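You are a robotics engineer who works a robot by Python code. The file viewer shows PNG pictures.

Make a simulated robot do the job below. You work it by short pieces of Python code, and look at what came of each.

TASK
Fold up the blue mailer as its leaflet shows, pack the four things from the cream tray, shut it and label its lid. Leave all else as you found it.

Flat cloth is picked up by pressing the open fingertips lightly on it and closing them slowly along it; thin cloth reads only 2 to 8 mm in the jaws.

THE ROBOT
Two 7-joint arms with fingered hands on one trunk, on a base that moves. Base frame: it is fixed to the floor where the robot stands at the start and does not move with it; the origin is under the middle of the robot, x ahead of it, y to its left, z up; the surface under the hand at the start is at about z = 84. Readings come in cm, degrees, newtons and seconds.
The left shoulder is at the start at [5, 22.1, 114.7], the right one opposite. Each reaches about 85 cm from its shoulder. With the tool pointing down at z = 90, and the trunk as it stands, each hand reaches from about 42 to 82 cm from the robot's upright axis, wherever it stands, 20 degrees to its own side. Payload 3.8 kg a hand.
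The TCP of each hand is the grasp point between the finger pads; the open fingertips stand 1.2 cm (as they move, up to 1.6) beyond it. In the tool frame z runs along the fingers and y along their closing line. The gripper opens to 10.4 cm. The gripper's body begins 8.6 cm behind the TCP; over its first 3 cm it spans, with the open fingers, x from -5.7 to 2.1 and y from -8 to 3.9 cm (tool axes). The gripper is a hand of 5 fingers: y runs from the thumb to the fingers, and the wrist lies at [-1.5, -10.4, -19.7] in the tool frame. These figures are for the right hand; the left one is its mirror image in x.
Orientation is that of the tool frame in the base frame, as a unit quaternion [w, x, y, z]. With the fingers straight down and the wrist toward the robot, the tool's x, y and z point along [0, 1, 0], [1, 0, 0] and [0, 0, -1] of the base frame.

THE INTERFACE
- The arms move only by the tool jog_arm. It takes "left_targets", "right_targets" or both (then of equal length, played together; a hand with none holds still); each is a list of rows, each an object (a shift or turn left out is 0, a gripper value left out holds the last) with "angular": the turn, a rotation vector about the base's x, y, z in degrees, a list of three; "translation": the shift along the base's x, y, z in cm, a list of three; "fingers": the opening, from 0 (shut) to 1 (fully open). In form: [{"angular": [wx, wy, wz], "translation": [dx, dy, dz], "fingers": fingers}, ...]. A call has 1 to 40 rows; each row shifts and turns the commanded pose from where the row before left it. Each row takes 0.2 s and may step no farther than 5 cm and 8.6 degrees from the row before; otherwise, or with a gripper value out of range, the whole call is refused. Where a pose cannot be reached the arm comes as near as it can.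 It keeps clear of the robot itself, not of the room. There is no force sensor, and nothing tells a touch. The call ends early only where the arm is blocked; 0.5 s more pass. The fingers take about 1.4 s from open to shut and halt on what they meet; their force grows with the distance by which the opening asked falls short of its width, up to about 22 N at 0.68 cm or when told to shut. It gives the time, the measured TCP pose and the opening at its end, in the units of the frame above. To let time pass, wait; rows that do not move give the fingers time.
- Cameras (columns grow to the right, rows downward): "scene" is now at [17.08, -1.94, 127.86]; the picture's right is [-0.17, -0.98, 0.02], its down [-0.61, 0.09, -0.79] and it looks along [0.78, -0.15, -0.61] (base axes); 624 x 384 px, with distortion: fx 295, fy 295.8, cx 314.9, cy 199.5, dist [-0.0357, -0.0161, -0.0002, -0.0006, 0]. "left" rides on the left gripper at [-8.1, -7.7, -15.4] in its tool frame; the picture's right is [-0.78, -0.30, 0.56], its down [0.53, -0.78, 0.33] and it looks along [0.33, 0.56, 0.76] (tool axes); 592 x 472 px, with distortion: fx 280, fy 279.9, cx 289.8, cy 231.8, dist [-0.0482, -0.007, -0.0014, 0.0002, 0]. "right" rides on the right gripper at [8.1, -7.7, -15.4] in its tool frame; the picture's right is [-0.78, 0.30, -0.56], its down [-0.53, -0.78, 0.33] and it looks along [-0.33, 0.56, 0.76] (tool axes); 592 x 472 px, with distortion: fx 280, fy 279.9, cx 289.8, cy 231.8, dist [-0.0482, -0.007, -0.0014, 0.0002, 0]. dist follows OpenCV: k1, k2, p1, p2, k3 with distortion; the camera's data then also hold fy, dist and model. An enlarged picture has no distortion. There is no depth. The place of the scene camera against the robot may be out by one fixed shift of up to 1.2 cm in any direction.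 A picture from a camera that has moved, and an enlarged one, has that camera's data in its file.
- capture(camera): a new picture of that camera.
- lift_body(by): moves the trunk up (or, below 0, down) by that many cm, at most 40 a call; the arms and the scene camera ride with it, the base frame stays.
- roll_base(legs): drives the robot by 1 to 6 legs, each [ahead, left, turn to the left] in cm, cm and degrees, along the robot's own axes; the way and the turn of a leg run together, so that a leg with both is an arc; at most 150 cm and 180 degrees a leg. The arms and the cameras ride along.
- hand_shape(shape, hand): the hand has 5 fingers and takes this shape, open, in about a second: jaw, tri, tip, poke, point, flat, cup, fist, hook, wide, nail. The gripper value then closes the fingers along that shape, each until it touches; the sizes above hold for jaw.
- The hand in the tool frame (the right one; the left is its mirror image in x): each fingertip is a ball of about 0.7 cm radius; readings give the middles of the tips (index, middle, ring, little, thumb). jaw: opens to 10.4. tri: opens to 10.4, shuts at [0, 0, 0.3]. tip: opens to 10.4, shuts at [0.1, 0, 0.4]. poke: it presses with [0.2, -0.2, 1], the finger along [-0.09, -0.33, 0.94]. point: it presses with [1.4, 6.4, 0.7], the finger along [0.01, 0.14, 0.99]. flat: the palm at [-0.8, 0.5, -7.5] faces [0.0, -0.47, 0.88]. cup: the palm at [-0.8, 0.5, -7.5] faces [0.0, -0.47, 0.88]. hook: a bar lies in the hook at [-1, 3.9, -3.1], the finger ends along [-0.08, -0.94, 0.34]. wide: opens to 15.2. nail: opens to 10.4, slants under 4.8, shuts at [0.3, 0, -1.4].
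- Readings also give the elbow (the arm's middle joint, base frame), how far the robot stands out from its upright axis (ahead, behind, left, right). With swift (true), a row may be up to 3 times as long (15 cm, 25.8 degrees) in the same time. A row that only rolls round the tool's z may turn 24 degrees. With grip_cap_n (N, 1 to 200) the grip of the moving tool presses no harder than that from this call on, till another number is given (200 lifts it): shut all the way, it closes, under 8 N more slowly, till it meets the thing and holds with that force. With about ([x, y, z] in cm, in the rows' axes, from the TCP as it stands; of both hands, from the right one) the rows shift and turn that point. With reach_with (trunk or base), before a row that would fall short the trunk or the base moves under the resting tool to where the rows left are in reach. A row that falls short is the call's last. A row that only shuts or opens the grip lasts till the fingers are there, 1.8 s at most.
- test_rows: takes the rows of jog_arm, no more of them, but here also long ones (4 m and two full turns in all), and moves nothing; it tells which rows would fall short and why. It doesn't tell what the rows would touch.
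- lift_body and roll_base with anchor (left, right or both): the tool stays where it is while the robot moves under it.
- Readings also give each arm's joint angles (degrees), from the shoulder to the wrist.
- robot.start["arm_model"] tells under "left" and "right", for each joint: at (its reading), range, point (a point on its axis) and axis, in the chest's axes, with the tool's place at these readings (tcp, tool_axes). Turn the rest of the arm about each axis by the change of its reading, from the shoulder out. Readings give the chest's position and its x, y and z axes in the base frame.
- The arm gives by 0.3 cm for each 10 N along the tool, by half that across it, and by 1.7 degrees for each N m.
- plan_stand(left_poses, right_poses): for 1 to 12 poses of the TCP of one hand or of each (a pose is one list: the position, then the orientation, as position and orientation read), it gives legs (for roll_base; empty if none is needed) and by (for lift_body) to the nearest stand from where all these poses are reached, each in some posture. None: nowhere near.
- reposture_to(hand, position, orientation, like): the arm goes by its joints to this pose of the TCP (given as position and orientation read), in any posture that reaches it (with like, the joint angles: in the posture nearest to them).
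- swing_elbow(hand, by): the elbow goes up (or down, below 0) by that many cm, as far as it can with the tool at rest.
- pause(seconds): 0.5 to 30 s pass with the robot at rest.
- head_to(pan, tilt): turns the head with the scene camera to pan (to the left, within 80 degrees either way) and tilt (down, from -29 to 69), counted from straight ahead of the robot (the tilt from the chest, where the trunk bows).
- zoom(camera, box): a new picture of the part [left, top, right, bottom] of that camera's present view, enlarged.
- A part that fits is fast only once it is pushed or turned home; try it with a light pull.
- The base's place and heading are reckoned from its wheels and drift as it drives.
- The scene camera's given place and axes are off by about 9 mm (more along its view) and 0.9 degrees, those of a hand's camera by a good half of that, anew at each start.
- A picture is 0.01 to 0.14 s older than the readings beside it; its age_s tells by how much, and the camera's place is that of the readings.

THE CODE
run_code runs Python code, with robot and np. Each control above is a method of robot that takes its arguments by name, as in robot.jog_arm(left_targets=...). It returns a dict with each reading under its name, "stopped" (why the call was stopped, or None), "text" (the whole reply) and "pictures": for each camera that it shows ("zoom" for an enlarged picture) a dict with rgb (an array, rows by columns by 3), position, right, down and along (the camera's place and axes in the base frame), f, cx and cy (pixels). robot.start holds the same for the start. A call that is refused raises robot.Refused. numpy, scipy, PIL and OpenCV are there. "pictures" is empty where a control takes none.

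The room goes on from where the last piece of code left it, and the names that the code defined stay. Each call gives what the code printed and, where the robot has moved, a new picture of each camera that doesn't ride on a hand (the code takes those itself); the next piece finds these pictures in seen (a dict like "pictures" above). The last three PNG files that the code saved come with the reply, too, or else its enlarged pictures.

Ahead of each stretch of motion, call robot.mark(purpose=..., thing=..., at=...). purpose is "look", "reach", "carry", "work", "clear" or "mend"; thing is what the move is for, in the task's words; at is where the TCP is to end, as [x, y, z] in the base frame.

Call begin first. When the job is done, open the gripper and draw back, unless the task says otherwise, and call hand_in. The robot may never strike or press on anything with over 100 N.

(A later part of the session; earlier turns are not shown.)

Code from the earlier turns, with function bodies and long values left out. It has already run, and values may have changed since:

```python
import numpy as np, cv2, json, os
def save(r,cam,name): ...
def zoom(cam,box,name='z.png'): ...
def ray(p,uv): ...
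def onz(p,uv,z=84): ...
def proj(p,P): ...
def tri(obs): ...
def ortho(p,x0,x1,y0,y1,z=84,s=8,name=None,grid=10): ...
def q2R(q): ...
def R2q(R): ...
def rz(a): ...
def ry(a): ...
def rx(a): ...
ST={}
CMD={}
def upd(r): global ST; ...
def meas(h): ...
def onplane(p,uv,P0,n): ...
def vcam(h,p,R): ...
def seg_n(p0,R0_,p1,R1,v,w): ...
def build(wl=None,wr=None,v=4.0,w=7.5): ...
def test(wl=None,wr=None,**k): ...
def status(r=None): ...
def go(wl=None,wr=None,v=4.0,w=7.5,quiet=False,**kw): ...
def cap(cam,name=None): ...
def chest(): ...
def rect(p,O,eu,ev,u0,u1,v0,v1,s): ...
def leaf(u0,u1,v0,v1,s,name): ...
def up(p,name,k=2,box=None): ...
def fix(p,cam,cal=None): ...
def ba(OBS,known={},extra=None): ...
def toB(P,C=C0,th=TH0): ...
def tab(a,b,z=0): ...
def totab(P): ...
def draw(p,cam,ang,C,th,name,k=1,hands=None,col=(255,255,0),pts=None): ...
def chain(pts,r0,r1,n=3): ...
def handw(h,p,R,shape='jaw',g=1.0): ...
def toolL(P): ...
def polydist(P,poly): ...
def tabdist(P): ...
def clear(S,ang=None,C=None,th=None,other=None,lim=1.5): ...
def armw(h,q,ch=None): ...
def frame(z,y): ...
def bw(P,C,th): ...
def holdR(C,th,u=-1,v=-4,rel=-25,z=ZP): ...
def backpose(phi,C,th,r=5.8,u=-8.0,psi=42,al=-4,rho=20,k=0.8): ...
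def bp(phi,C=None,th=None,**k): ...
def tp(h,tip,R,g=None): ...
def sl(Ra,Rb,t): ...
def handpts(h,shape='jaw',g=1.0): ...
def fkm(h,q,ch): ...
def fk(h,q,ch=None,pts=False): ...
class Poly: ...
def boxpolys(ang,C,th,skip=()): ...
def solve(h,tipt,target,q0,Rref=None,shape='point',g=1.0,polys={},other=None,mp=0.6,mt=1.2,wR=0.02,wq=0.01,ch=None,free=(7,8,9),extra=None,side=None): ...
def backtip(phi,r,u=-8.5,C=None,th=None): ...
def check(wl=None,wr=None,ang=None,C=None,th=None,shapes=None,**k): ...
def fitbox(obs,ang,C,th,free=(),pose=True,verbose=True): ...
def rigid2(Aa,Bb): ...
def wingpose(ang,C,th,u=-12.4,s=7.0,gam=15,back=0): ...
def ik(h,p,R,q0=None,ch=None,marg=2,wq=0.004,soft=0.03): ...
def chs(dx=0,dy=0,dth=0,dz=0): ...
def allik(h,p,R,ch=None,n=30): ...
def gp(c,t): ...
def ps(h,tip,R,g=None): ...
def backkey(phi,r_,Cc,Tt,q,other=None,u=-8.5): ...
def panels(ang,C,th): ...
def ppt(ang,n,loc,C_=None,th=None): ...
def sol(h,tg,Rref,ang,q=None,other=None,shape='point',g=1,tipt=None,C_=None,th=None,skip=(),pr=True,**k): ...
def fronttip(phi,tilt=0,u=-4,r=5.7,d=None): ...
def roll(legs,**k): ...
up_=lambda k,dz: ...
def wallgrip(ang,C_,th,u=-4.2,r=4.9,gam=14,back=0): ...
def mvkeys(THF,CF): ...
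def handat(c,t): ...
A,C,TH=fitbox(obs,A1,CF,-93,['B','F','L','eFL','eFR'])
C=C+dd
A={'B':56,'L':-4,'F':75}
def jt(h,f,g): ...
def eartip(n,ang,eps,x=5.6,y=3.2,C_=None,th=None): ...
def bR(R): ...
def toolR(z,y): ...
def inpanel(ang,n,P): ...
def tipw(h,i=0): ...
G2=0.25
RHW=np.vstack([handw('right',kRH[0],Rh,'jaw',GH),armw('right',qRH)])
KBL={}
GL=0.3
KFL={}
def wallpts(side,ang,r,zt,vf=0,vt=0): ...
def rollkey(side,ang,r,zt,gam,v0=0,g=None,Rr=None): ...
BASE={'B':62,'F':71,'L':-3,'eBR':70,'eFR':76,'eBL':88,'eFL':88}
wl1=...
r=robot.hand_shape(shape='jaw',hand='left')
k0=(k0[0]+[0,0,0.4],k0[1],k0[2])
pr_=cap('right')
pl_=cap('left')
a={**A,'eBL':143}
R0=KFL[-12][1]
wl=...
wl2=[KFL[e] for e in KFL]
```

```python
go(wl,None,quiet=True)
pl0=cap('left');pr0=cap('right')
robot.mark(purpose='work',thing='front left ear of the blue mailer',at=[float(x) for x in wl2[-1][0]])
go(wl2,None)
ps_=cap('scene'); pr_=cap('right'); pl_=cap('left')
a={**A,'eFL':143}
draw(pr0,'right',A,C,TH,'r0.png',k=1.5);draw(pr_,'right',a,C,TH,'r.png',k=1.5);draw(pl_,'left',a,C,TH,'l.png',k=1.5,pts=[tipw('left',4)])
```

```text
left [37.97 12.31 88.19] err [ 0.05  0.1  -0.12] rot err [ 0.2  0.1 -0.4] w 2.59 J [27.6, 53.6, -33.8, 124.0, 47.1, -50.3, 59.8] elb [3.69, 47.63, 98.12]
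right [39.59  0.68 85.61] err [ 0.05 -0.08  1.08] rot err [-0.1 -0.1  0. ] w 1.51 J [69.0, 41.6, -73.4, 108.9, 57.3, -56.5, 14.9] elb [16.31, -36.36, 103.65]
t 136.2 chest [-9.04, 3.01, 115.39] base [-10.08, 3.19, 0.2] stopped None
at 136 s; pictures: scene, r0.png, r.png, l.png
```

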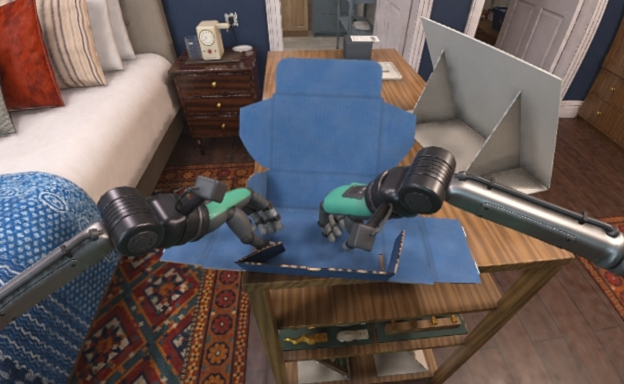

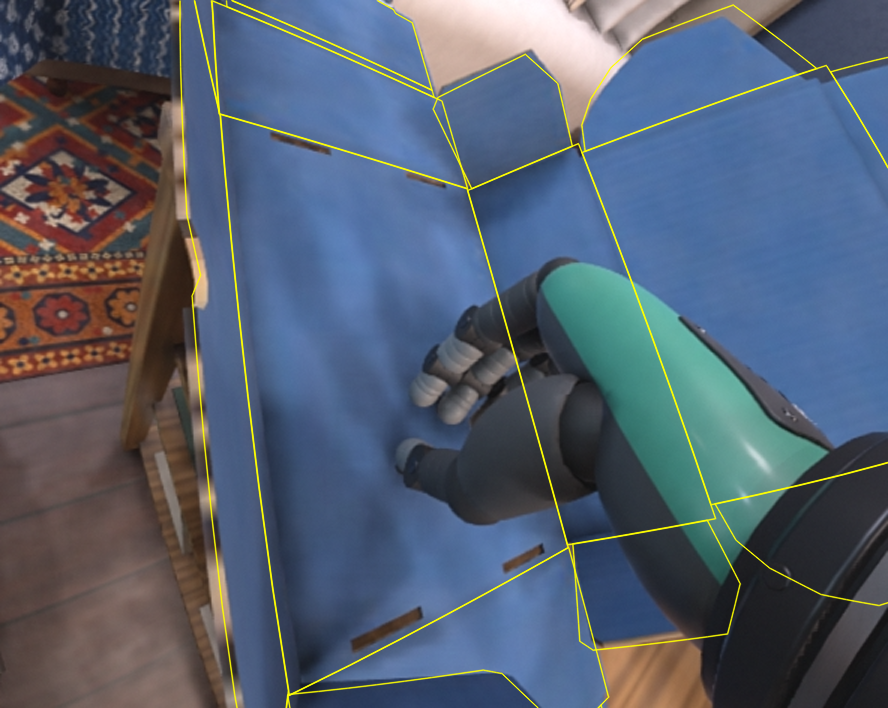

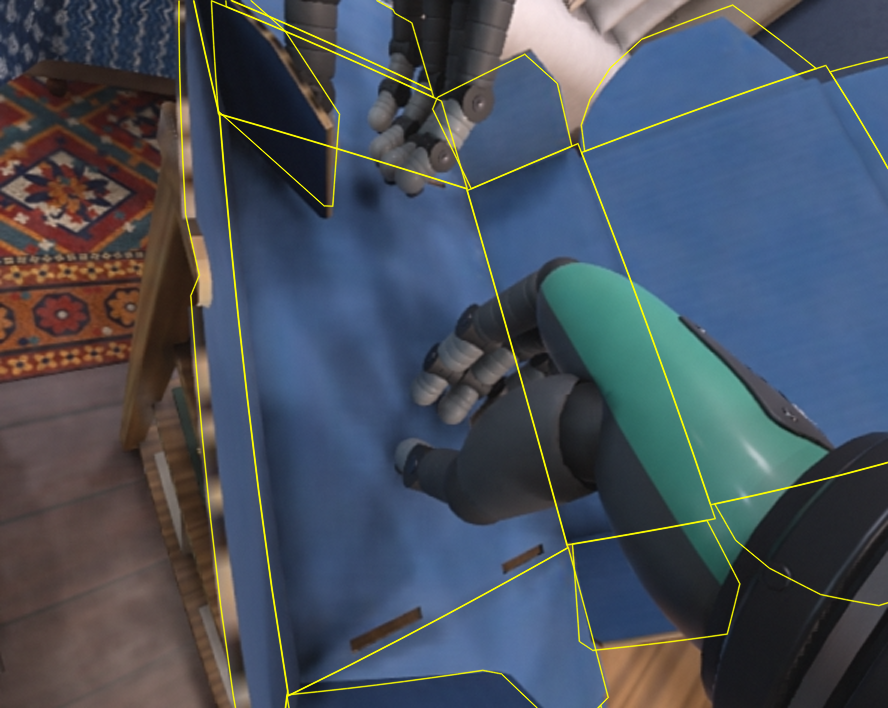

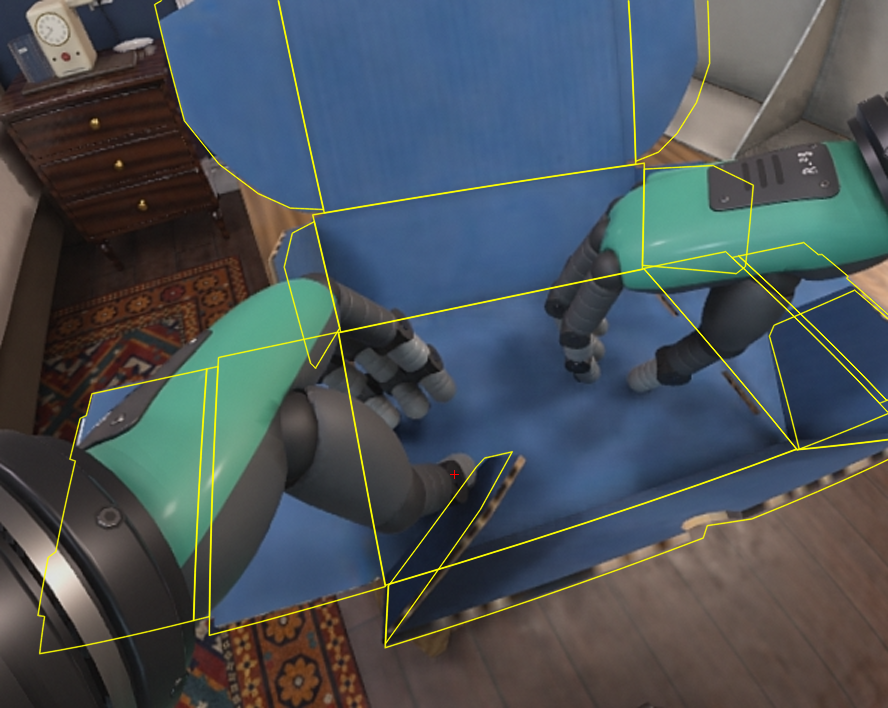

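```python
A.update({'eFL':78,'eBL':74})
def raisekey(side,phi,r,pitch,gam,g,v0=-1.0,dz=0):
    h='left' if side=='L' else 'right';s=1 if side=='L' else -1
    p=np.radians(pitch);y=np.array([s*np.sin(p),0,np.cos(p)]);z0=np.array([s*y[2],0,-s*y[0]]);z=z0*np.cos(np.radians(gam))+np.array([0,1,0])*np.sin(np.radians(gam))
    R=toolR(z,y);P=ppt({'O'+side:phi},'O'+side,[s*v0,r,-0.95])+[0,0,dz]
    return (P-R.apply(jt(h,'i',g)),R,g)
GAM=30
kpre=raisekey('L',0,18.3,20,GAM,0.6,dz=-1.3)
KR={0:raisekey('L',0,13.2,18,GAM,0.7,dz=-1.2)}
for phi,r,pt in[(15,12.8,16),(30,12.6,14),(45,12.5,12),(60,12.5,12),(75,12.5,12)]:
    KR[phi]=raisekey('L',phi,r,pt,GAM,0.74)
KRo={}
for beta,r,zt in[(20,4.6,4.0),(45,4.7,4.1),(70,4.7,4.3),(95,4.6,4.4),(120,4.5,4.3),(140,4.4,4.1),(160,4.4,3.8),(175,4.3,3.5)]:
    a={**BASE,'OL':90,'SL':beta/2,'IL':beta/2};KRo[beta]=rollkey('L',a,r,zt,GAM*(1-0.6*beta/180),v0=-0.6)
Ra=KFL[60][1];Rb=kpre[1]
wl=[KFL[128],KFL[108],KFL[85],(bw([-17,-1.8,5.2],C,TH),Ra,0.3),(bw([-24,-1.3,5.0],C,TH),sl(Ra,Rb,0.2),0.35),(bw([-31,-1.0,3.0],C,TH),sl(Ra,Rb,0.5),0.4),(bw([-34,-0.8,-2.0],C,TH),sl(Ra,Rb,0.8),0.5),kpre,KR[0]]
check(wl[2:],None,A,C,TH,lim=1.2)
q=None
for phi,k in KR.items():
    q,e1,e2=ik('left',k[0],k[1],q);W=np.vstack([handw('left',k[0],k[1],'jaw',k[2]),armw('left',q)])
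    print(phi,toB(k[0],C,TH).round(1),q.round(0),round(e1,2),clear(W,{**A,'OL':phi},C,TH,RHW,lim=2))
for beta,k in KRo.items():
    q,e1,e2=ik('left',k[0],k[1],q);W=np.vstack([handw('left',k[0],k[1],'jaw',k[2]),armw('left',q)])
    print(beta,toB(k[0],C,TH).round(1),round(k[2],2),q.round(0),round(e1,2),clear(W,{**BASE,'OL':90,'SL':beta/2,'IL':beta/2},C,TH,RHW,lim=2))
r=robot.test_rows(left_targets=build(wl+[KR[p] for p in (15,30,45,60,75)]+list(KRo.values()),None,v=8,w=25)[0]['left']);print(r['text'])
```

```text
0 left [38.8 15.  88.8]  eFL:-1.4(thumb3) eBL:1.1(ring6)
1 left [39.7 17.8 89.2]  eFL:-0.7(thumb9) eBL:1.0(mid9)
16 left [41.2 36.3 78.6] [ 49.  35. -61.  11.   6. 107.  44.] IK0.7/2.9 
17 left [41.1 33.8 78.4] [ 48.  33. -61.  11.   6. 107.  43.] IK0.3/1.3 IL:1.1(idx7)
18 left [41.  31.2 78.2] [ 47.  32. -61.  15.   6. 105.  42.] IL:-0.0(idx3)
0 [[-26.8  -0.7  -6.1]] [ 45.  35. -61.  20.   7. 102.  42.] 0.07 IL:-0.0(idx3)
15 [[-26.1  -0.7  -1.8]] [ 40.  47. -59.  45.  11.  91.  42.] 0.0 IL:-0.2(idx3)
30 [[-24.7  -0.7   1.2]] [ 38.  52. -57.  57.  14.  85.  43.] 0.0 IL:-0.0(idx9)
45 [[-22.7  -0.7   3.8]] [ 37.  55. -56.  66.  17.  80.  42.] 0.0 IL:-0.0(idx9)
60 [[-20.3  -0.7   6. ]] [ 36.  58. -56.  75.  18.  74.  40.] 0.0 IL:-0.0(idx9)
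75 [[-17.3  -0.7   7.5]] [ 35.  58. -55.  81.  19.  68.  39.] 0.0 IL:-0.0(idx9)
20 [[-11.9  -0.7   8.6]] 0.76 [ 36.  55. -56.  86.  18.  62.  38.] 0.0 eFL:0.4(thumb9) eBL:1.8(thumb9) OL:-0.0(thumb9) IL:-0.4(idx9)
45 [[-10.9  -0.7   8.4]] 0.75 [ 43.  60. -60.  92.   9.  53.  43.] 0.0 eFL:0.4(thumb9) eBL:1.8(thumb9) OL:-0.0(thumb9) IL:-0.3(idx9)
70 [[-10.   -0.7   7.7]] 0.68 [ 54.  64. -66.  97.  -6.  44.  55.] 0.0 eFL:0.5(thumb9) eBL:1.8(thumb9) OL:-0.0(thumb9) IL:-0.3(idx9)
95 [[-9.7 -0.7  6.8]] 0.59 [ 67.  65. -76. 101. -25.  39.  73.] 0.0 eFL:0.5(thumb9) eBL:1.8(thumb9) OL:-0.0(thumb9) SL:1.6(thumb5) IL:-0.2(idx9)
120 [[-9.7 -0.7  5.7]] 0.48 [ 79.  63. -85. 103. -45.  38.  93.] 0.0 eFL:0.5(thumb9) eBL:1.8(thumb9) OL:-0.0(thumb9) SL:1.3(thumb4) IL:-0.2(idx9)
140 [[-10.   -0.7   4.9]] 0.37 [ 86.  61. -91. 103. -57.  41. 106.] 0.0 eFL:0.4(thumb9) eBL:1.8(thumb9) OL:-0.0(thumb9) SL:1.2(thumb4) IL:-0.1(idx9)
160 [[-10.6  -0.7   4.2]] 0.25 [ 92.  58. -95. 103. -67.  45. 115.] 0.0 eFL:0.4(thumb9) eBL:1.8(thumb9) OL:-0.0(thumb9) SL:1.1(thumb4) IL:-0.1(idx9)
175 [[-11.1  -0.7   3.8]] 0.14 [ 92.  57. -96. 102. -67.  48. 116.] 0.0 eFL:0.3(thumb9) eBL:1.3(lit9) OL:-0.0(thumb9) SL:0.8(lit6) IL:-0.0(idx9)
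left hand would fall short: row 10, 11 (row 10: the arm is stretched; short by 1.3 cm and 5.0 degrees; another posture of the arm reaches the last pose; with reach_with the robot looks for a place from which the rows are in reach)
left fingertips at the last pose, as now bent (base frame): [[39.9, 13.5, 87.6], [41.5, 13.4, 88.0], [43.1, 13.3, 88.8], [44.3, 13.1, 90.3], [40.6, 17.6, 87.7]]
at 136 s; pictures: scene
```

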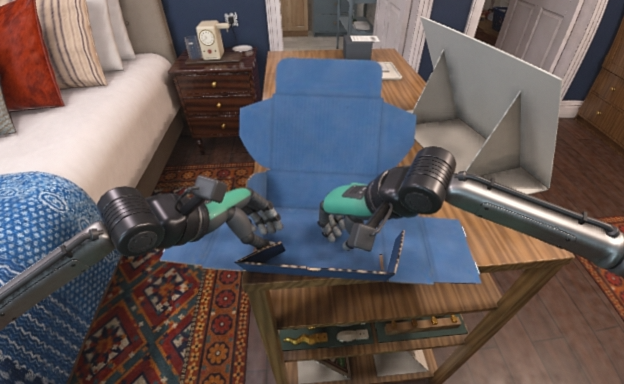

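```python
kpre=raisekey('L',0,17.6,22,52,0.35,v0=-4.5,dz=-1.7)
KR={0:raisekey('L',0,13.0,20,52,0.35,v0=-3.0,dz=-1.4)}
for phi,r,pt,gm,g,v0 in[(15,12.8,16,48,0.45,-2.6),(30,12.6,14,43,0.55,-2.2),(45,12.5,12,38,0.65,-1.8),(60,12.5,12,34,0.72,-1.4),(75,12.5,12,31,0.75,-1.1)]:
    KR[phi]=raisekey('L',phi,r,pt,gm,g,v0)
KRo={}
for beta,r,zt in[(20,4.6,4.0),(45,4.7,4.1),(70,4.7,4.3),(95,4.6,4.4),(120,4.5,4.3),(140,4.4,4.1),(160,4.4,3.8),(175,4.3,3.5)]:
    a={**BASE,'OL':90,'SL':beta/2,'IL':beta/2};KRo[beta]=rollkey('L',a,r,zt,GAM*(1-0.6*beta/180),v0=-0.4)
Ra=KFL[60][1];Rb=kpre[1]
wl=[KFL[128],KFL[108],KFL[85],(bw([-17,-1.8,5.2],C,TH),Ra,0.3),(bw([-24,-2.0,5.0],C,TH),sl(Ra,Rb,0.25),0.3),(bw([-30.5,-3.0,3.0],C,TH),sl(Ra,Rb,0.55),0.3),(bw([-32.5,-4.2,-1.5],C,TH),sl(Ra,Rb,0.85),0.3),kpre,KR[0]]
check(wl[2:],None,A,C,TH,lim=1.5)
q=None
for phi,k in KR.items():
    q,e1,e2=ik('left',k[0],k[1],q);W=np.vstack([handw('left',k[0],k[1],'jaw',k[2]),armw('left',q)])
    print(phi,toB(k[0],C,TH).round(1),q.round(0),round(e1,2),clear(W,{**A,'OL':phi},C,TH,RHW,lim=2))
r=robot.test_rows(left_targets=build(wl+[KR[p] for p in (15,30,45,60,75)]+list(KRo.values()),None,v=8,w=25)[0]['left']);print(r['text'])
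```

```text
0 left [38.8 15.  88.8]  eFL:-1.4(thumb3) eBL:1.1(ring6)
1 left [39.7 17.8 89.2]  eFL:-0.7(thumb9) eBL:1.0(mid9)
16 left [38.1 33.1 79.6]  IL:0.3(idx5)
17 left [38.8 30.7 79.8] [  8.  44. -21.  67.   0.  73.  27.] IL:-1.1(mid3)
0 [[-26.2  -2.9  -4.5]] [ 14.  51. -37.  67.  15.  74.  19.] 0.01 IL:-1.1(mid3)
15 [[-25.8  -2.5  -0.3]] [ 14.  54. -36.  73.  17.  72.  25.] 0.0 IL:-1.1(idx3)
30 [[-24.5  -2.    2.2]] [ 17.  56. -38.  75.  16.  72.  31.] 0.0 IL:-0.1(idx6)
45 [[-22.6  -1.5   4.3]] [ 21.  56. -39.  77.  15.  72.  37.] 0.0 IL:-0.0(idx9)
60 [[-20.3  -1.1   6.1]] [ 24.  56. -41.  79.  13.  69.  41.] 0.0 IL:-0.0(idx9)
75 [[-17.4  -0.8   7.5]] [ 27.  55. -42.  82.  11.  66.  43.] 0.0 IL:-0.0(idx9)
every row is in reach
left fingertips at the last pose, as now bent (base frame): [[40.1, 13.5, 87.6], [41.7, 13.4, 88.0], [43.3, 13.3, 88.8], [44.5, 13.1, 90.3], [40.8, 17.6, 87.7]]
at 136 s; pictures: scene
```

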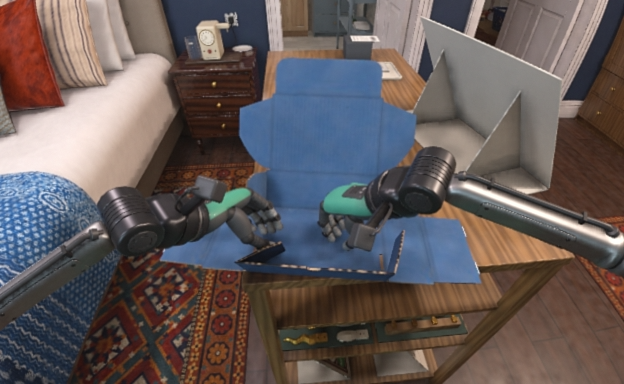

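```python
def dzk(k,dz): return (k[0]+[0,0,dz],)+tuple(k[1:])
wl[-2]=dzk(kpre,-0.9);wl[-1]=dzk(KR[0],-1.1)
robot.mark(purpose='reach',thing='left end wall of the blue mailer',at=[float(x) for x in wl[-1][0]])
go(wl,None)
ps_=cap('scene'); pr_=cap('right'); pl_=cap('left')
draw(pr_,'right',A,C,TH,'r.png',k=1.5);draw(pl_,'left',A,C,TH,'l.png',k=1.5,pts=[tipw('left',0)])
```

```text
left [38.85 30.6  78.62] err [ 0.09 -0.12 -0.05] rot err [ 0.5 -0.2  0.3] w 3.55 J [7.9, 40.5, -18.0, 65.3, -4.3, 73.7, 28.4] elb [-2.19, 43.6, 91.94]
right [39.6   0.7  85.59] err [ 0.06 -0.06  1.06] rot err [-0.1 -0.3  0.1] w 1.6 J [69.2, 41.6, -73.3, 109.1, 57.3, -56.7, 15.0] elb [16.39, -36.44, 103.98]
t 140.8 chest [-8.93, 2.99, 115.09] base [-10.08, 3.19, 0.2] stopped None
at 141 s; pictures: scene, r.png, l.png
```

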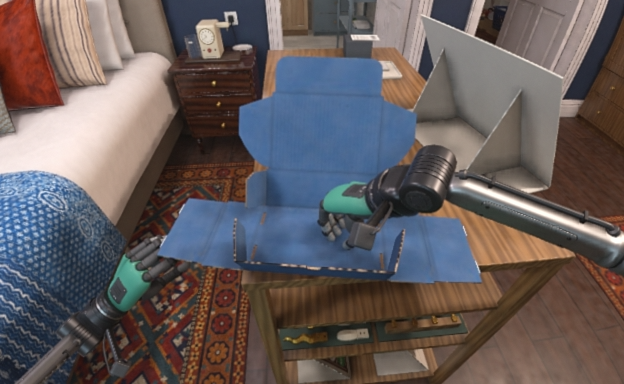

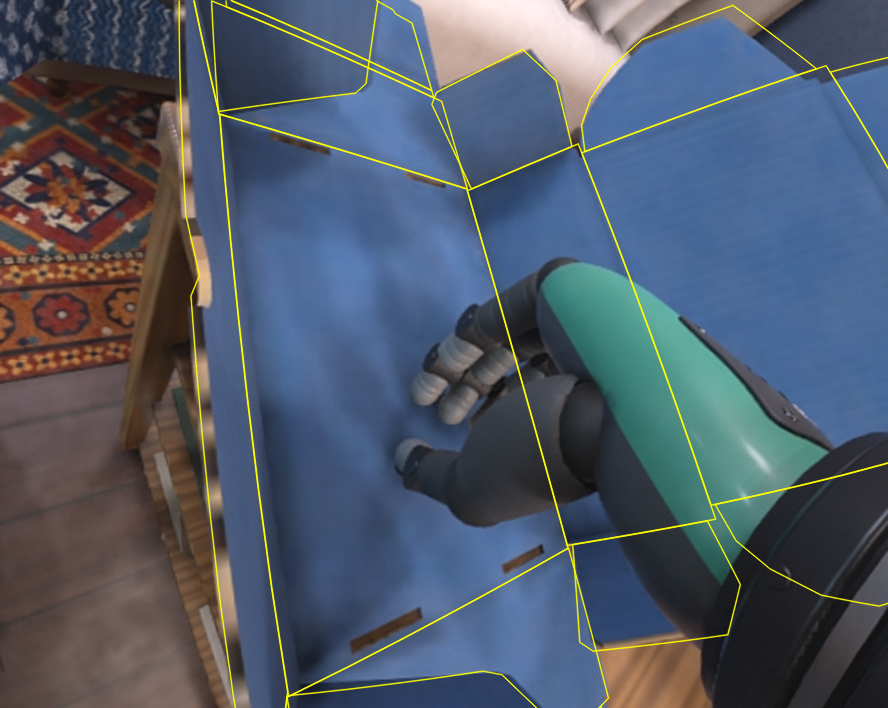

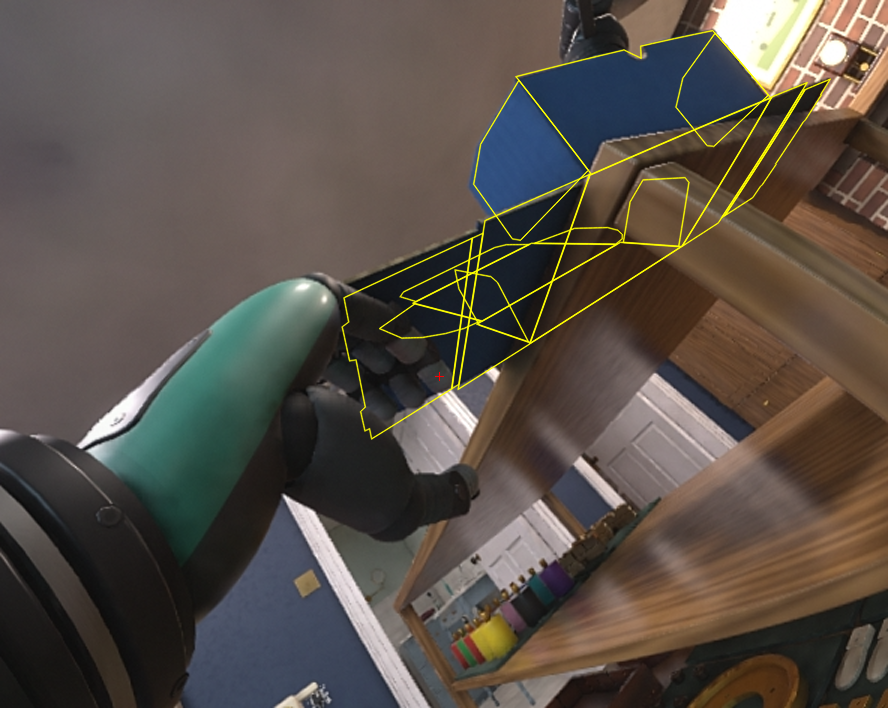

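```python
wl=[KR[p] for p in (15,30,45,60,75)]+[KRo[20],KRo[45]]
robot.mark(purpose='work',thing='left end wall of the blue mailer',at=[float(x) for x in wl[-1][0]])
r=go(wl,None,v=3.0)
print(r['text'][:400]);print(ST['left_fingertips'])
ps_=cap('scene'); pr_=cap('right'); pl_=cap('left')
a={**A,'OL':90,'SL':22,'IL':22,'eFL':90,'eBL':90}
draw(pr_,'right',a,C,TH,'r.png',k=1.5);draw(pl_,'left',a,C,TH,'l.png',k=1.5,pts=[tipw('left',0),tipw('left',4)])
z=zoom('scene',[170,140,380,300],'s.png');draw(z,'scene',a,C,TH,'s.png')
```

```text
left [40.57 15.33 92.71] err [ 0.03 -0.01  0.08] rot err [-0.  -0.5  0.2] w 8.02 J [26.1, 50.9, -33.2, 92.3, -13.9, 53.3, 58.5] elb [3.43, 47.05, 96.95]
right [39.58  0.7  85.59] err [ 0.04 -0.06  1.06] rot err [-0.1 -0.3  0.1] w 1.59 J [69.2, 41.6, -73.3, 109.1, 57.3, -56.7, 15.0] elb [16.39, -36.44, 103.98]
t 143.7 chest [-8.95, 3.0, 115.1] base [-10.08, 3.19, 0.2] stopped None
time: 143.7
left_position: [40.57, 15.33, 92.71]
left_orientation: [0.529, 0.823, 0.101, 0.18]
left_width: 8.02
left_shape: jaw
left_fingertips: [[-0.65, 4.73, 0.4], [1.14, 4.59, 0.44], [2.88, 4.58, 0.03], [4.23, 4.43, -1.26], [-0.06, -4.66, 0.24]]
left_joint angles: [26.1, 50.9, -33.2, 92.3, -13.9, 53.3, 58.5]
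left_elbow: [3.43, 47.05, 96.95]
right_position: [39.58, 0.7, 85.59]
right_orientation:
[[-0.65, 4.73, 0.4], [1.14, 4.59, 0.44], [2.88, 4.58, 0.03], [4.23, 4.43, -1.26], [-0.06, -4.66, 0.24]]
at 144 s; pictures: scene, r.png, l.png, s.png
```

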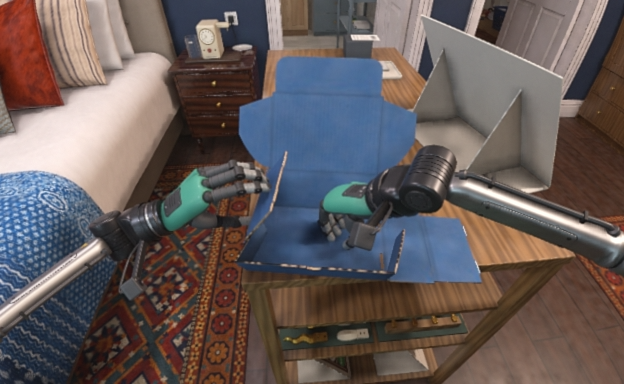

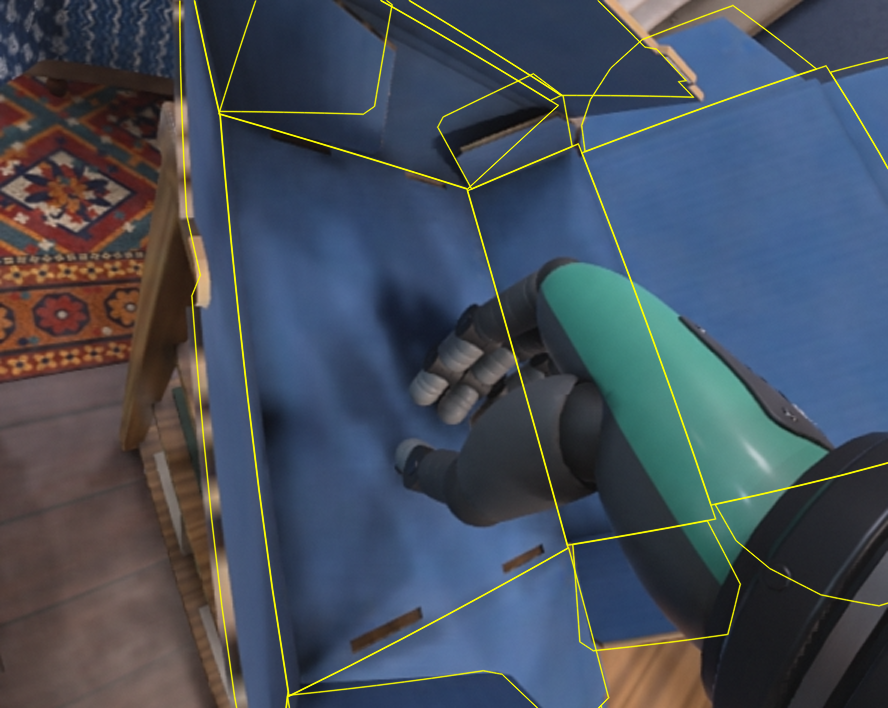

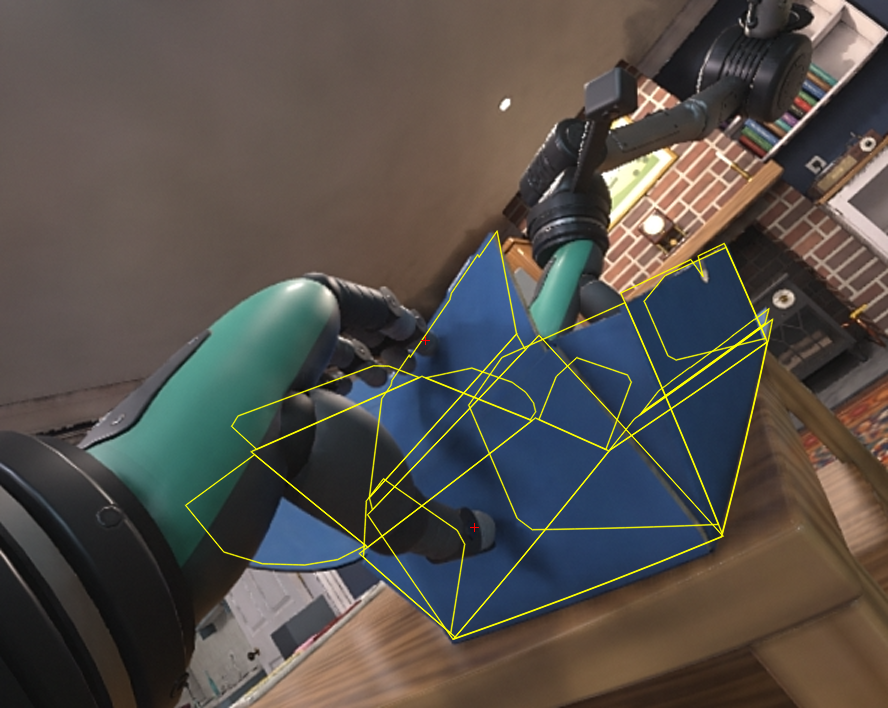

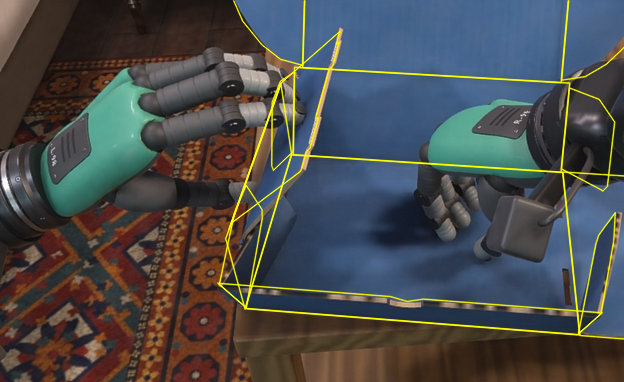

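```python
z1=zoom('right',[130,0,480,160],'z1.png')
print(z1['rgb'].shape)
z2=zoom('scene',[215,150,335,290],'z2.png')
print(ST.keys())
```

```text
(476, 592, 3)
dict_keys(['stopped', 'text', 'time', 'left_position', 'left_orientation', 'left_width', 'left_shape', 'left_fingertips', 'left_joint angles', 'left_elbow', 'right_position', 'right_orientation', 'right_width', 'right_shape', 'right_fingertips', 'right_joint angles', 'right_elbow', "left joints allow a turn about the tool's z of", 'trunk travel left (down, up)', 'robot x, y, heading', 'stands out', 'chest position', 'chest axes', 'head pan, tilt'])
at 144 s; pictures: z1.png, z2.png
```

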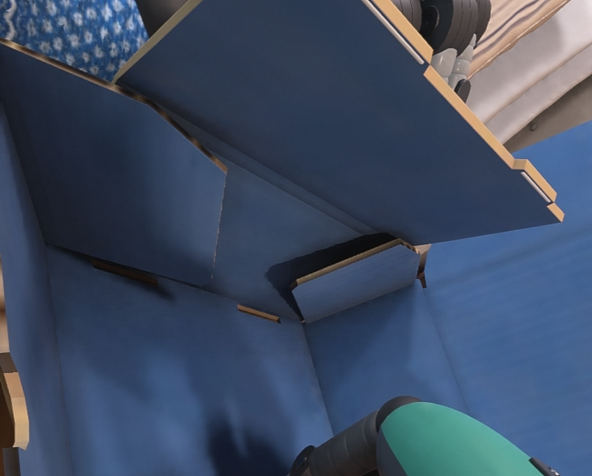

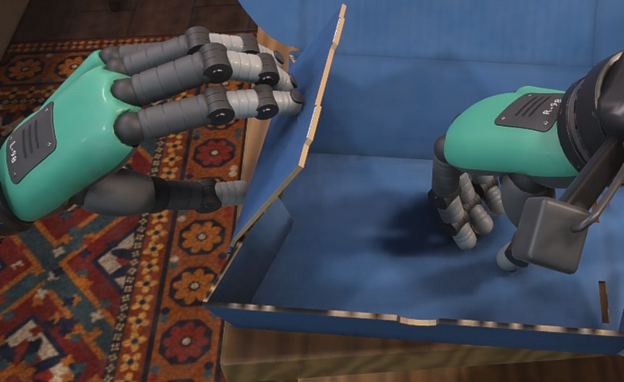

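```python
obs=[('right',z1,[('eFL',3,(227,171)),('eFL',2,(213,279)),('eFL',4,(152,103)),('eBL',3,(399,243)),('eBL',2,(295,288)),('eBL',4,(414,252)),('eBL',5,(416,278)),('bot',3,(304,321)),('bot',0,(47,244)),('IL',2,(561,221)),('IL',0,(116,82))])]
a0={**A,'OL':90,'SL':22,'IL':22,'eFL':98,'eBL':110}
a1,c1,t1=fitbox(obs,a0,C,TH,free=('eFL','eBL','F','B','SL','IL'),pose=False)
draw(z1,'right',a1,C,TH,'z1.png',k=1.6)
print(toB(panels(a1,C,TH)[0]['eBL'],C,TH).round(2));print(toB(panels(a1,C,TH)[0]['eFL'],C,TH).round(2));print(toB(panels(a1,C,TH)[0]['IL'][:3],C,TH).round(2))
```

```text
C [40.62  4.46 84.25] th -92.3 {'B': np.float64(57.0), 'L': -3, 'F': np.float64(68.8), 'eBR': 70, 'eFR': 78, 'eBL': np.float64(109.4), 'eFL': np.float64(110.4), 'OL': 90, 'SL': np.float64(99.0), 'IL': np.float64(-61.0)} res [-0.1  0.  -0.4 -0.   0.1 -0.1 -0.2  0.1  0.  -0.   0.3 -0.  -0.1  0.1 -0.1  0.1 -0.6 -0.3 -1.  -0.1  0.  -0.4]
[[-11.5    7.96   0.25]
 [ -9.31   2.74   3.64]
 [ -9.14   2.62   4.32]
 [ -9.14   5.29   8.43]
 [ -9.94   7.9    8.29]
 [-11.5   11.72   6.04]]
[[-11.5   -7.91   0.28]
 [ -9.2   -2.14   2.52]
 [ -9.02  -1.89   3.16]
 [ -9.02  -3.66   7.72]
 [ -9.86  -6.23   8.12]
 [-11.5  -10.41   6.71]]
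[[-10.96  -7.1    7.69]
 [-10.96   7.1    7.69]
 [ -6.59   7.1   13.28]]
at 144 s; pictures: z1.png
```

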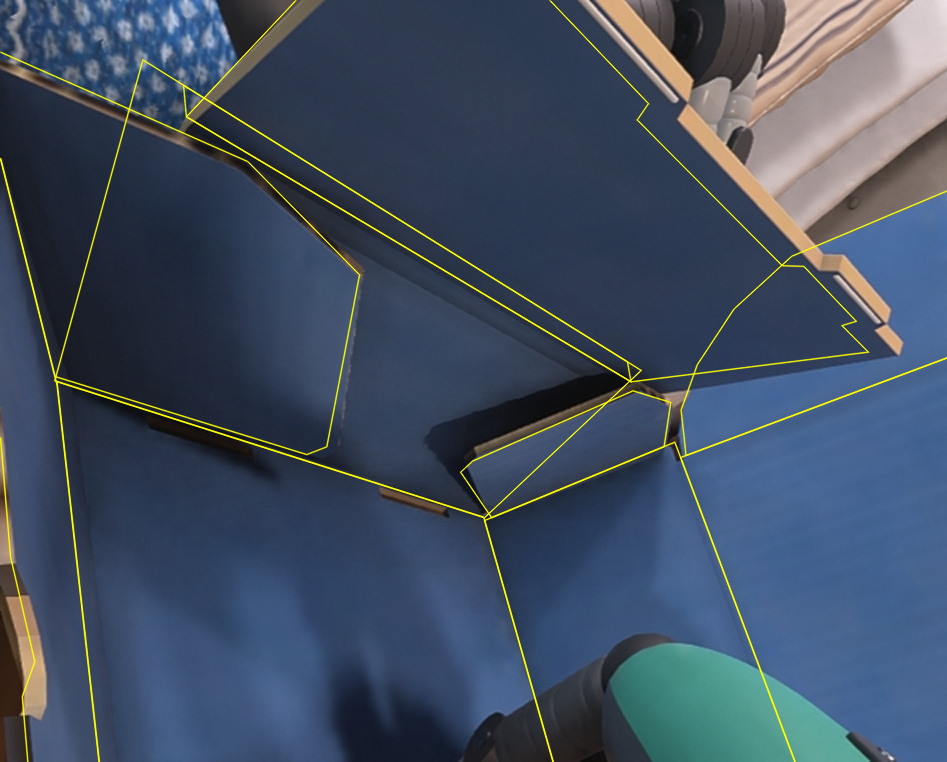

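```python
z3=zoom('left',[230,130,520,440],'z3.png')
a1,c1,t1=fitbox(obs,{**a0,'SL':15},C,TH,free=('eFL','eBL','F','B','OL','IL'),pose=False)
draw(z1,'right',a1,C,TH,'z1.png',k=1.6);draw(z3,'left',a1,C,TH,'z4.png',k=1.6)
```

```text
C [40.61  4.46 84.25] th -92.3 {'B': np.float64(56.9), 'L': -3, 'F': np.float64(68.8), 'eBR': 70, 'eFR': 78, 'eBL': np.float64(109.5), 'eFL': np.float64(110.4), 'OL': np.float64(101.2), 'SL': 15, 'IL': np.float64(9.3)} res [-0.1  0.  -0.5 -0.   0.1 -0.1 -0.2  0.1  0.  -0.   0.3 -0.  -0.1  0.  -0.1  0.1 -0.6 -0.3  0.6  0.1  0.5 -0.1]
at 144 s; pictures: z3.png, z1.png, z4.png
```

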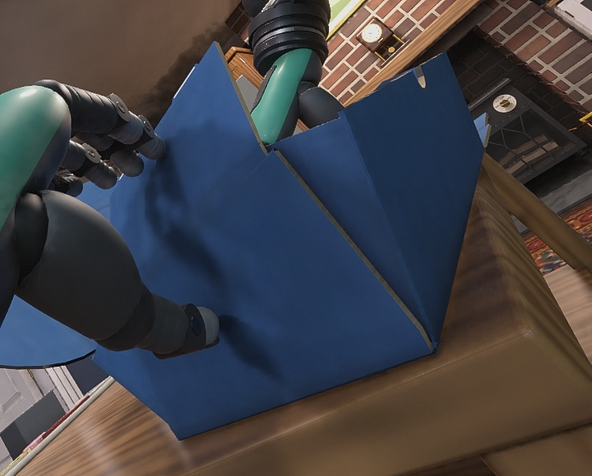

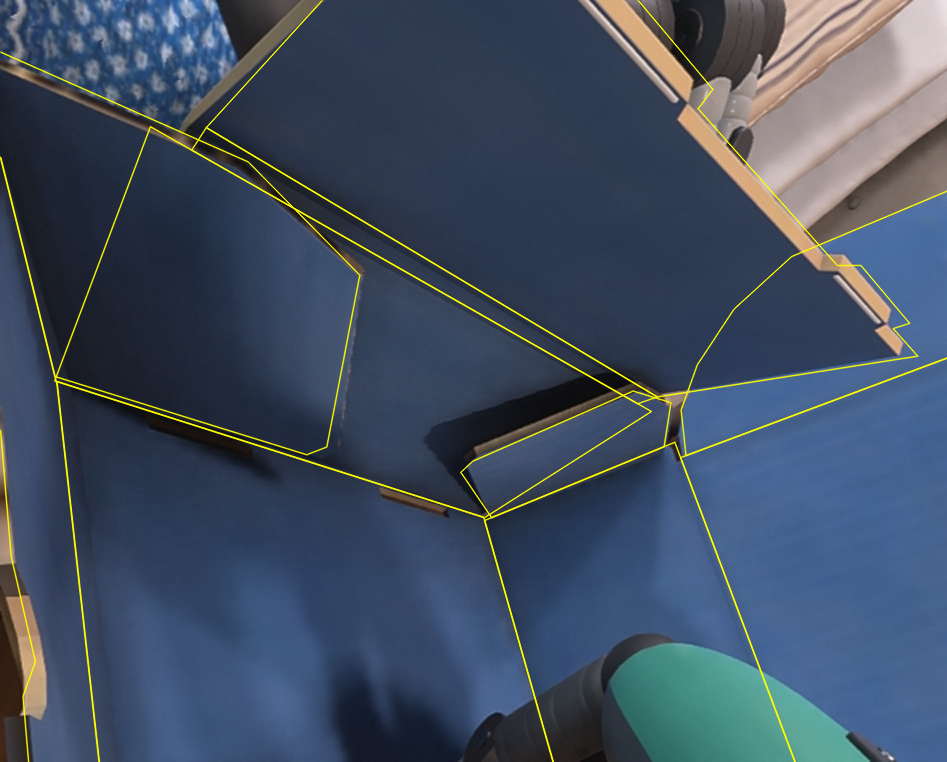

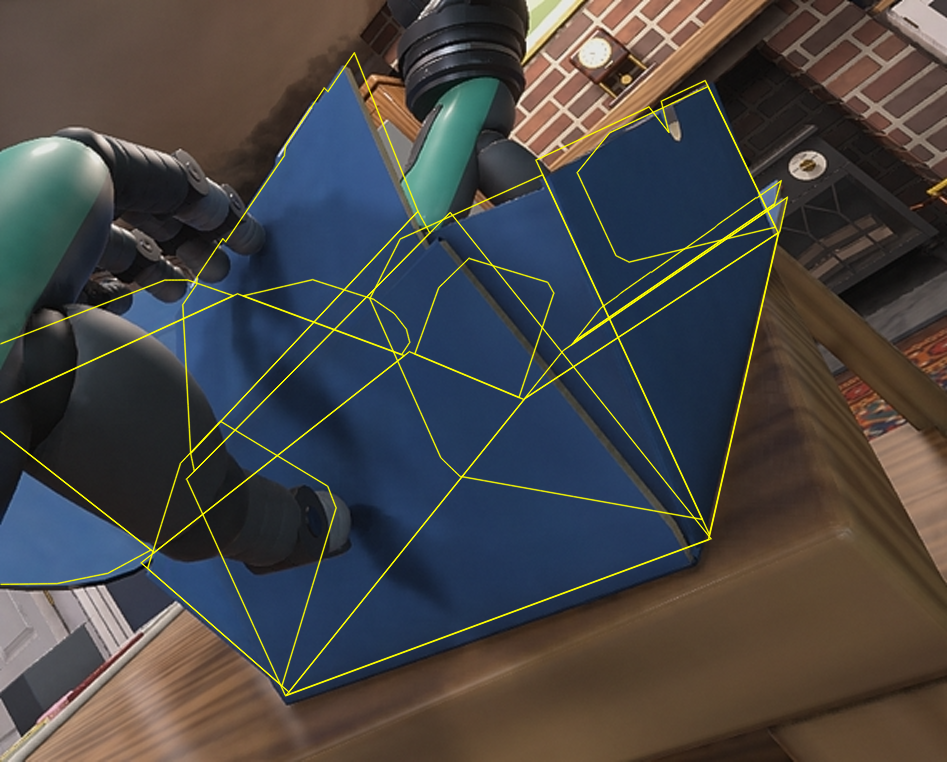

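```python
print('idx',toB(tipw('left',0),C,TH).round(2),'mid',toB(tipw('left',1),C,TH).round(2),'thumb',toB(tipw('left',4),C,TH).round(2))
print('in IL frame',inpanel(a1,'IL',tipw('left',0)).round(2),'thumb in OL',inpanel(a1,'OL',tipw('left',4)).round(2))
def rollkey2(side,ang,r,zt,gam,vt=-0.4,g=None,off=0.0):
    h='left' if side=='L' else 'right';s=1 if side=='L' else -1
    Pf,Pt=wallpts(side,ang,r,zt,vt,vt);d=toB(Pf,C,TH)[0]-toB(Pt,C,TH)[0];D=np.linalg.norm(d)
    e=0.6*np.sin(np.radians(gam))+0.15*np.cos(np.radians(gam));Dy=np.sqrt(D*D-e*e)
    y=ry(-s*np.degrees(np.arctan2(e,Dy))).apply(d/D)
    z0=np.array([s*y[2],0,-s*y[0]]);z=z0*np.cos(np.radians(gam))+np.array([0,1,0])*np.sin(np.radians(gam))
    R=toolR(z,y);gg=np.clip((Dy-1.6)/10.3,0,1)
    return (Pt-R.apply(jt(h,'t',gg)),R,gg-off if g is None else g)
KRo2={}
for beta,r,zt in[(60,3.8,4.1),(75,3.7,4.2),(90,3.6,4.3),(105,3.5,4.3),(120,3.4,4.3),(135,3.4,4.2),(150,3.4,4.2),(165,3.4,4.2),(177,3.4,4.2)]:
    a={**BASE,'OL':90,'SL':beta/2,'IL':beta/2};k=KRo2[beta]=rollkey2('L',a,r,zt,GAM*(1-0.7*beta/180))
    W=handw('left',k[0],k[1],'jaw',k[2])
    print(beta,toB(k[0],C,TH).round(1),round(k[2],2),'idx',toB(k[0]+k[1].apply(jt('left','i',k[2])),C,TH).round(2),'pitch',round(np.degrees(np.arccos((rz(-TH)*k[1]).as_matrix()[2,1]))),clear(W,a,C,TH,RHW,lim=2))
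```

```text
idx [[-8.29 -0.92 12.48]] mid [[-9.02  0.71 12.68]] thumb [[-12.6   -0.39   4.13]]
in IL frame [-0.92  4.31 -1.19] thumb in OL [-0.39  3.87 -1.73]
60 [[-10.9  -0.5   7.8]] 0.63 idx [[-8.57 -0.91 11.06]] pitch 28 eFL:0.6(thumb9) eBL:1.6(thumb9) OL:-0.0(thumb9) IL:-0.0(idx9)
75 [[-10.6  -0.5   7.4]] 0.59 idx [[-7.99 -0.92 10.18]] pitch 35 eFL:0.6(thumb9) eBL:1.6(thumb9) OL:-0.0(thumb9) IL:-0.0(idx9)
90 [[-10.4  -0.5   7. ]] 0.53 idx [[-7.66 -0.93  9.2 ]] pitch 43 eFL:0.7(thumb9) eBL:1.6(thumb9) OL:-0.0(thumb9) IL:-0.1(idx9)
105 [[-10.3  -0.5   6.6]] 0.47 idx [[-7.58 -0.94  8.21]] pitch 50 eFL:0.7(thumb9) eBL:1.6(thumb9) OL:-0.0(thumb9) SL:2.0(lit9) IL:-0.1(idx9)
120 [[-10.3  -0.5   6.1]] 0.41 idx [[-7.73 -0.95  7.26]] pitch 56 eFL:0.7(thumb9) eBL:1.6(thumb9) OL:-0.0(thumb9) SL:1.4(lit9) IL:-0.1(idx9)
135 [[-10.5  -0.5   5.6]] 0.34 idx [[-8.04 -0.96  6.33]] pitch 62 eFL:0.6(thumb9) eBL:1.6(thumb9) OL:-0.0(thumb9) SL:1.0(lit9) IL:-0.1(idx9)
150 [[-10.7  -0.5   5.2]] 0.27 idx [[-8.56 -0.96  5.52]] pitch 69 eFL:0.6(thumb9) eBL:1.6(lit9) OL:-0.0(thumb9) SL:0.6(lit9) IL:-0.1(idx9)
165 [[-11.   -0.4   4.9]] 0.18 idx [[-9.27 -0.97  4.87]] pitch 75 eFL:0.6(thumb9) eBL:1.1(lit9) OL:-0.0(thumb9) SL:0.2(lit8) IL:-0.1(idx9)
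177 [[-11.3  -0.4   4.7]] 0.11 idx [[-9.93 -0.98  4.5 ]] pitch 79 eFL:0.6(thumb9) eBL:0.7(lit9) OL:-0.0(thumb9) SL:-0.1(lit7) IL:-0.4(lit9)
at 144 s; pictures: none, as the robot has not moved
```

```python
for beta,r,zt in[(60,4.05,4.1),(75,3.95,4.2),(90,3.8,4.2),(105,3.7,4.2),(120,3.6,4.1),(135,3.6,4.0),(150,3.6,3.9),(165,3.6,3.8),(177,3.6,3.8)]:
    a={**BASE,'OL':90,'SL':beta/2,'IL':beta/2};KRo2[beta]=rollkey2('L',a,r,zt,GAM*(1-0.8*beta/180))
wl=[KRo2[60]+(2,),KRo2[75],KRo2[90],KRo2[105]]
robot.mark(purpose='work',thing='left inner wall of the blue mailer',at=[float(x) for x in wl[-1][0]])
r=go(wl,None)
def look(a,zr=[130,0,480,200]):
    global pr_,pl_,z1,z3
    pr_=cap('right');pl_=cap('left')
    z1=zoom('right',zr,'z1.png');draw(pl_,'left',a,C,TH,'l.png',k=1.5,pts=[tipw('left',0),tipw('left',4)]);draw(z1,'right',a,C,TH,'z2.png',k=1.3)
print('idx',toB(tipw('left',0),C,TH).round(2),'thumb',toB(tipw('left',4),C,TH).round(2),ST['left_fingertips'],CMD['left'][2])
look({**A,'B':58,'F':69,'OL':90,'SL':52,'IL':52,'eFL':92,'eBL':92})
```

```text
left [40.79 14.54 90.94] err [ 0.24 -0.14  0.21] rot err [-0.2 -0.6  0. ] w 5.29 J [47.5, 57.9, -50.4, 95.2, -37.0, 50.2, 82.2] elb [7.76, 48.65, 102.41]
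right [39.57  0.68 85.58] err [ 0.03 -0.08  1.05] rot err [-0.1 -0.3  0.1] w 1.59 J [69.2, 41.6, -73.3, 109.1, 57.3, -56.6, 15.0] elb [16.39, -36.44, 103.98]
t 145.4 chest [-8.96, 2.97, 115.1] base [-10.08, 3.19, 0.2] stopped None
idx [[-6.88 -0.64  8.59]] thumb [[-12.42  -0.22   4.33]] [[-0.54, 3.68, 0.44], [1.15, 3.23, 0.38], [2.83, 3.27, 0.0], [4.28, 3.51, -1.11], [-0.1, -3.31, 0.3]] 0.48976653834076084
at 145 s; pictures: scene, z1.png, l.png, z2.png
```

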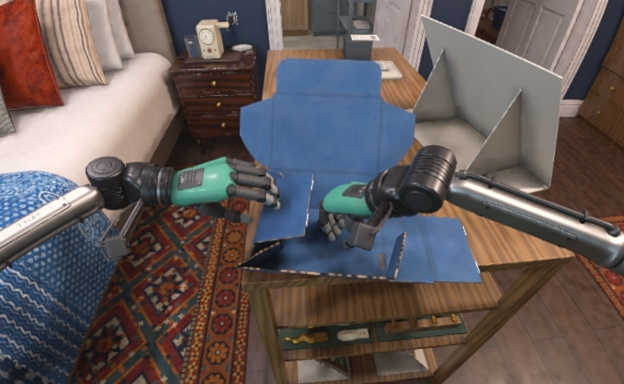

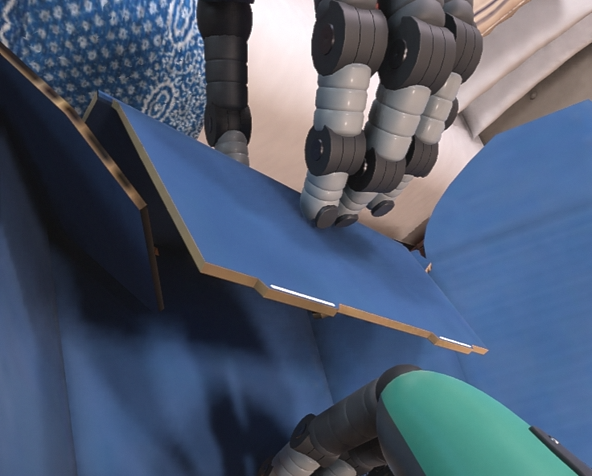

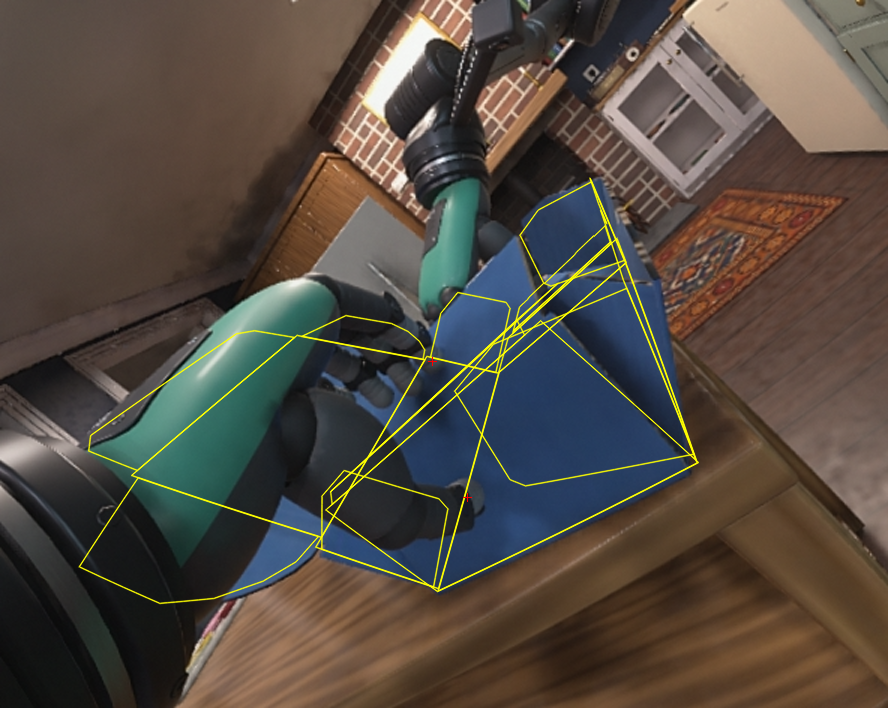

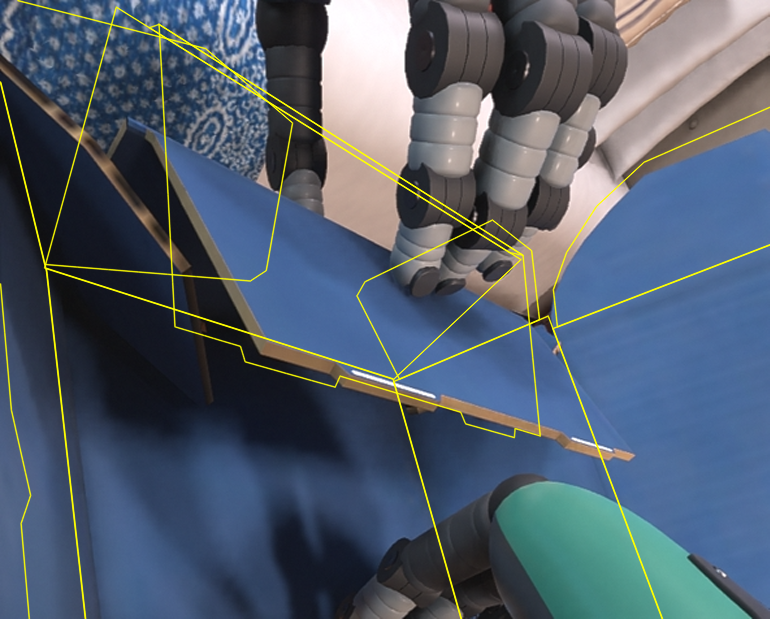

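```python
z2=zoom('scene',[225,150,345,290],'z2.png');z3=zoom('left',[250,130,500,400],'z3.png')
obs=[('right',z1,[('eFL',3,(146,207)),('eFL',2,(160,308)),('eFL',4,(76,119)),('IL',11,(202,269)),('IL',2,(487,351)),('IL',0,(114,103)),('SL',0,(98,94))])]
a0={**A,'OL':112,'SL':33,'IL':33,'eFL':138,'eBL':135,'F':65}
a1,c1,t1=fitbox(obs,a0,C,TH,free=('eFL','F','OL','IL'),pose=False)
draw(z1,'right',a1,C,TH,'z1.png',k=1.6);draw(z3,'left',a1,C,TH,'z4.png',k=1.6);draw(z2,'scene',a1,C,TH,'z5.png',k=1.6)
for i in range(5): print(i,toB(tipw('left',i),C,TH).round(2),inpanel(a1,'IL',tipw('left',i)).round(2))
```

```text
C [40.61  4.46 84.25] th -92.3 {'B': 59, 'L': -3, 'F': np.float64(64.0), 'eBR': 70, 'eFR': 78, 'eBL': 135, 'eFL': np.float64(145.4), 'OL': np.float64(109.6), 'SL': 33, 'IL': np.float64(25.2)} res [-0.  -0.1 -0.3  0.   0.1 -0.4 -0.1 -0.1  0.1  0.2  0.6 -0.2  0.9  0.2]
0 [[-6.88 -0.64  8.59]] [-0.64  1.74 -0.46]
1 [[-7.56  0.96  8.73]] [ 0.96  1.1  -0.74]
2 [[-8.06  2.47  9.41]] [ 2.47  0.76 -1.5 ]
3 [[-8.81  3.54 10.7 ]] [ 3.54  0.3  -2.93]
4 [[-12.42  -0.22   4.33]] [-0.22 -4.58  2.53]
at 145 s; pictures: z1.png, z4.png, z5.png
```

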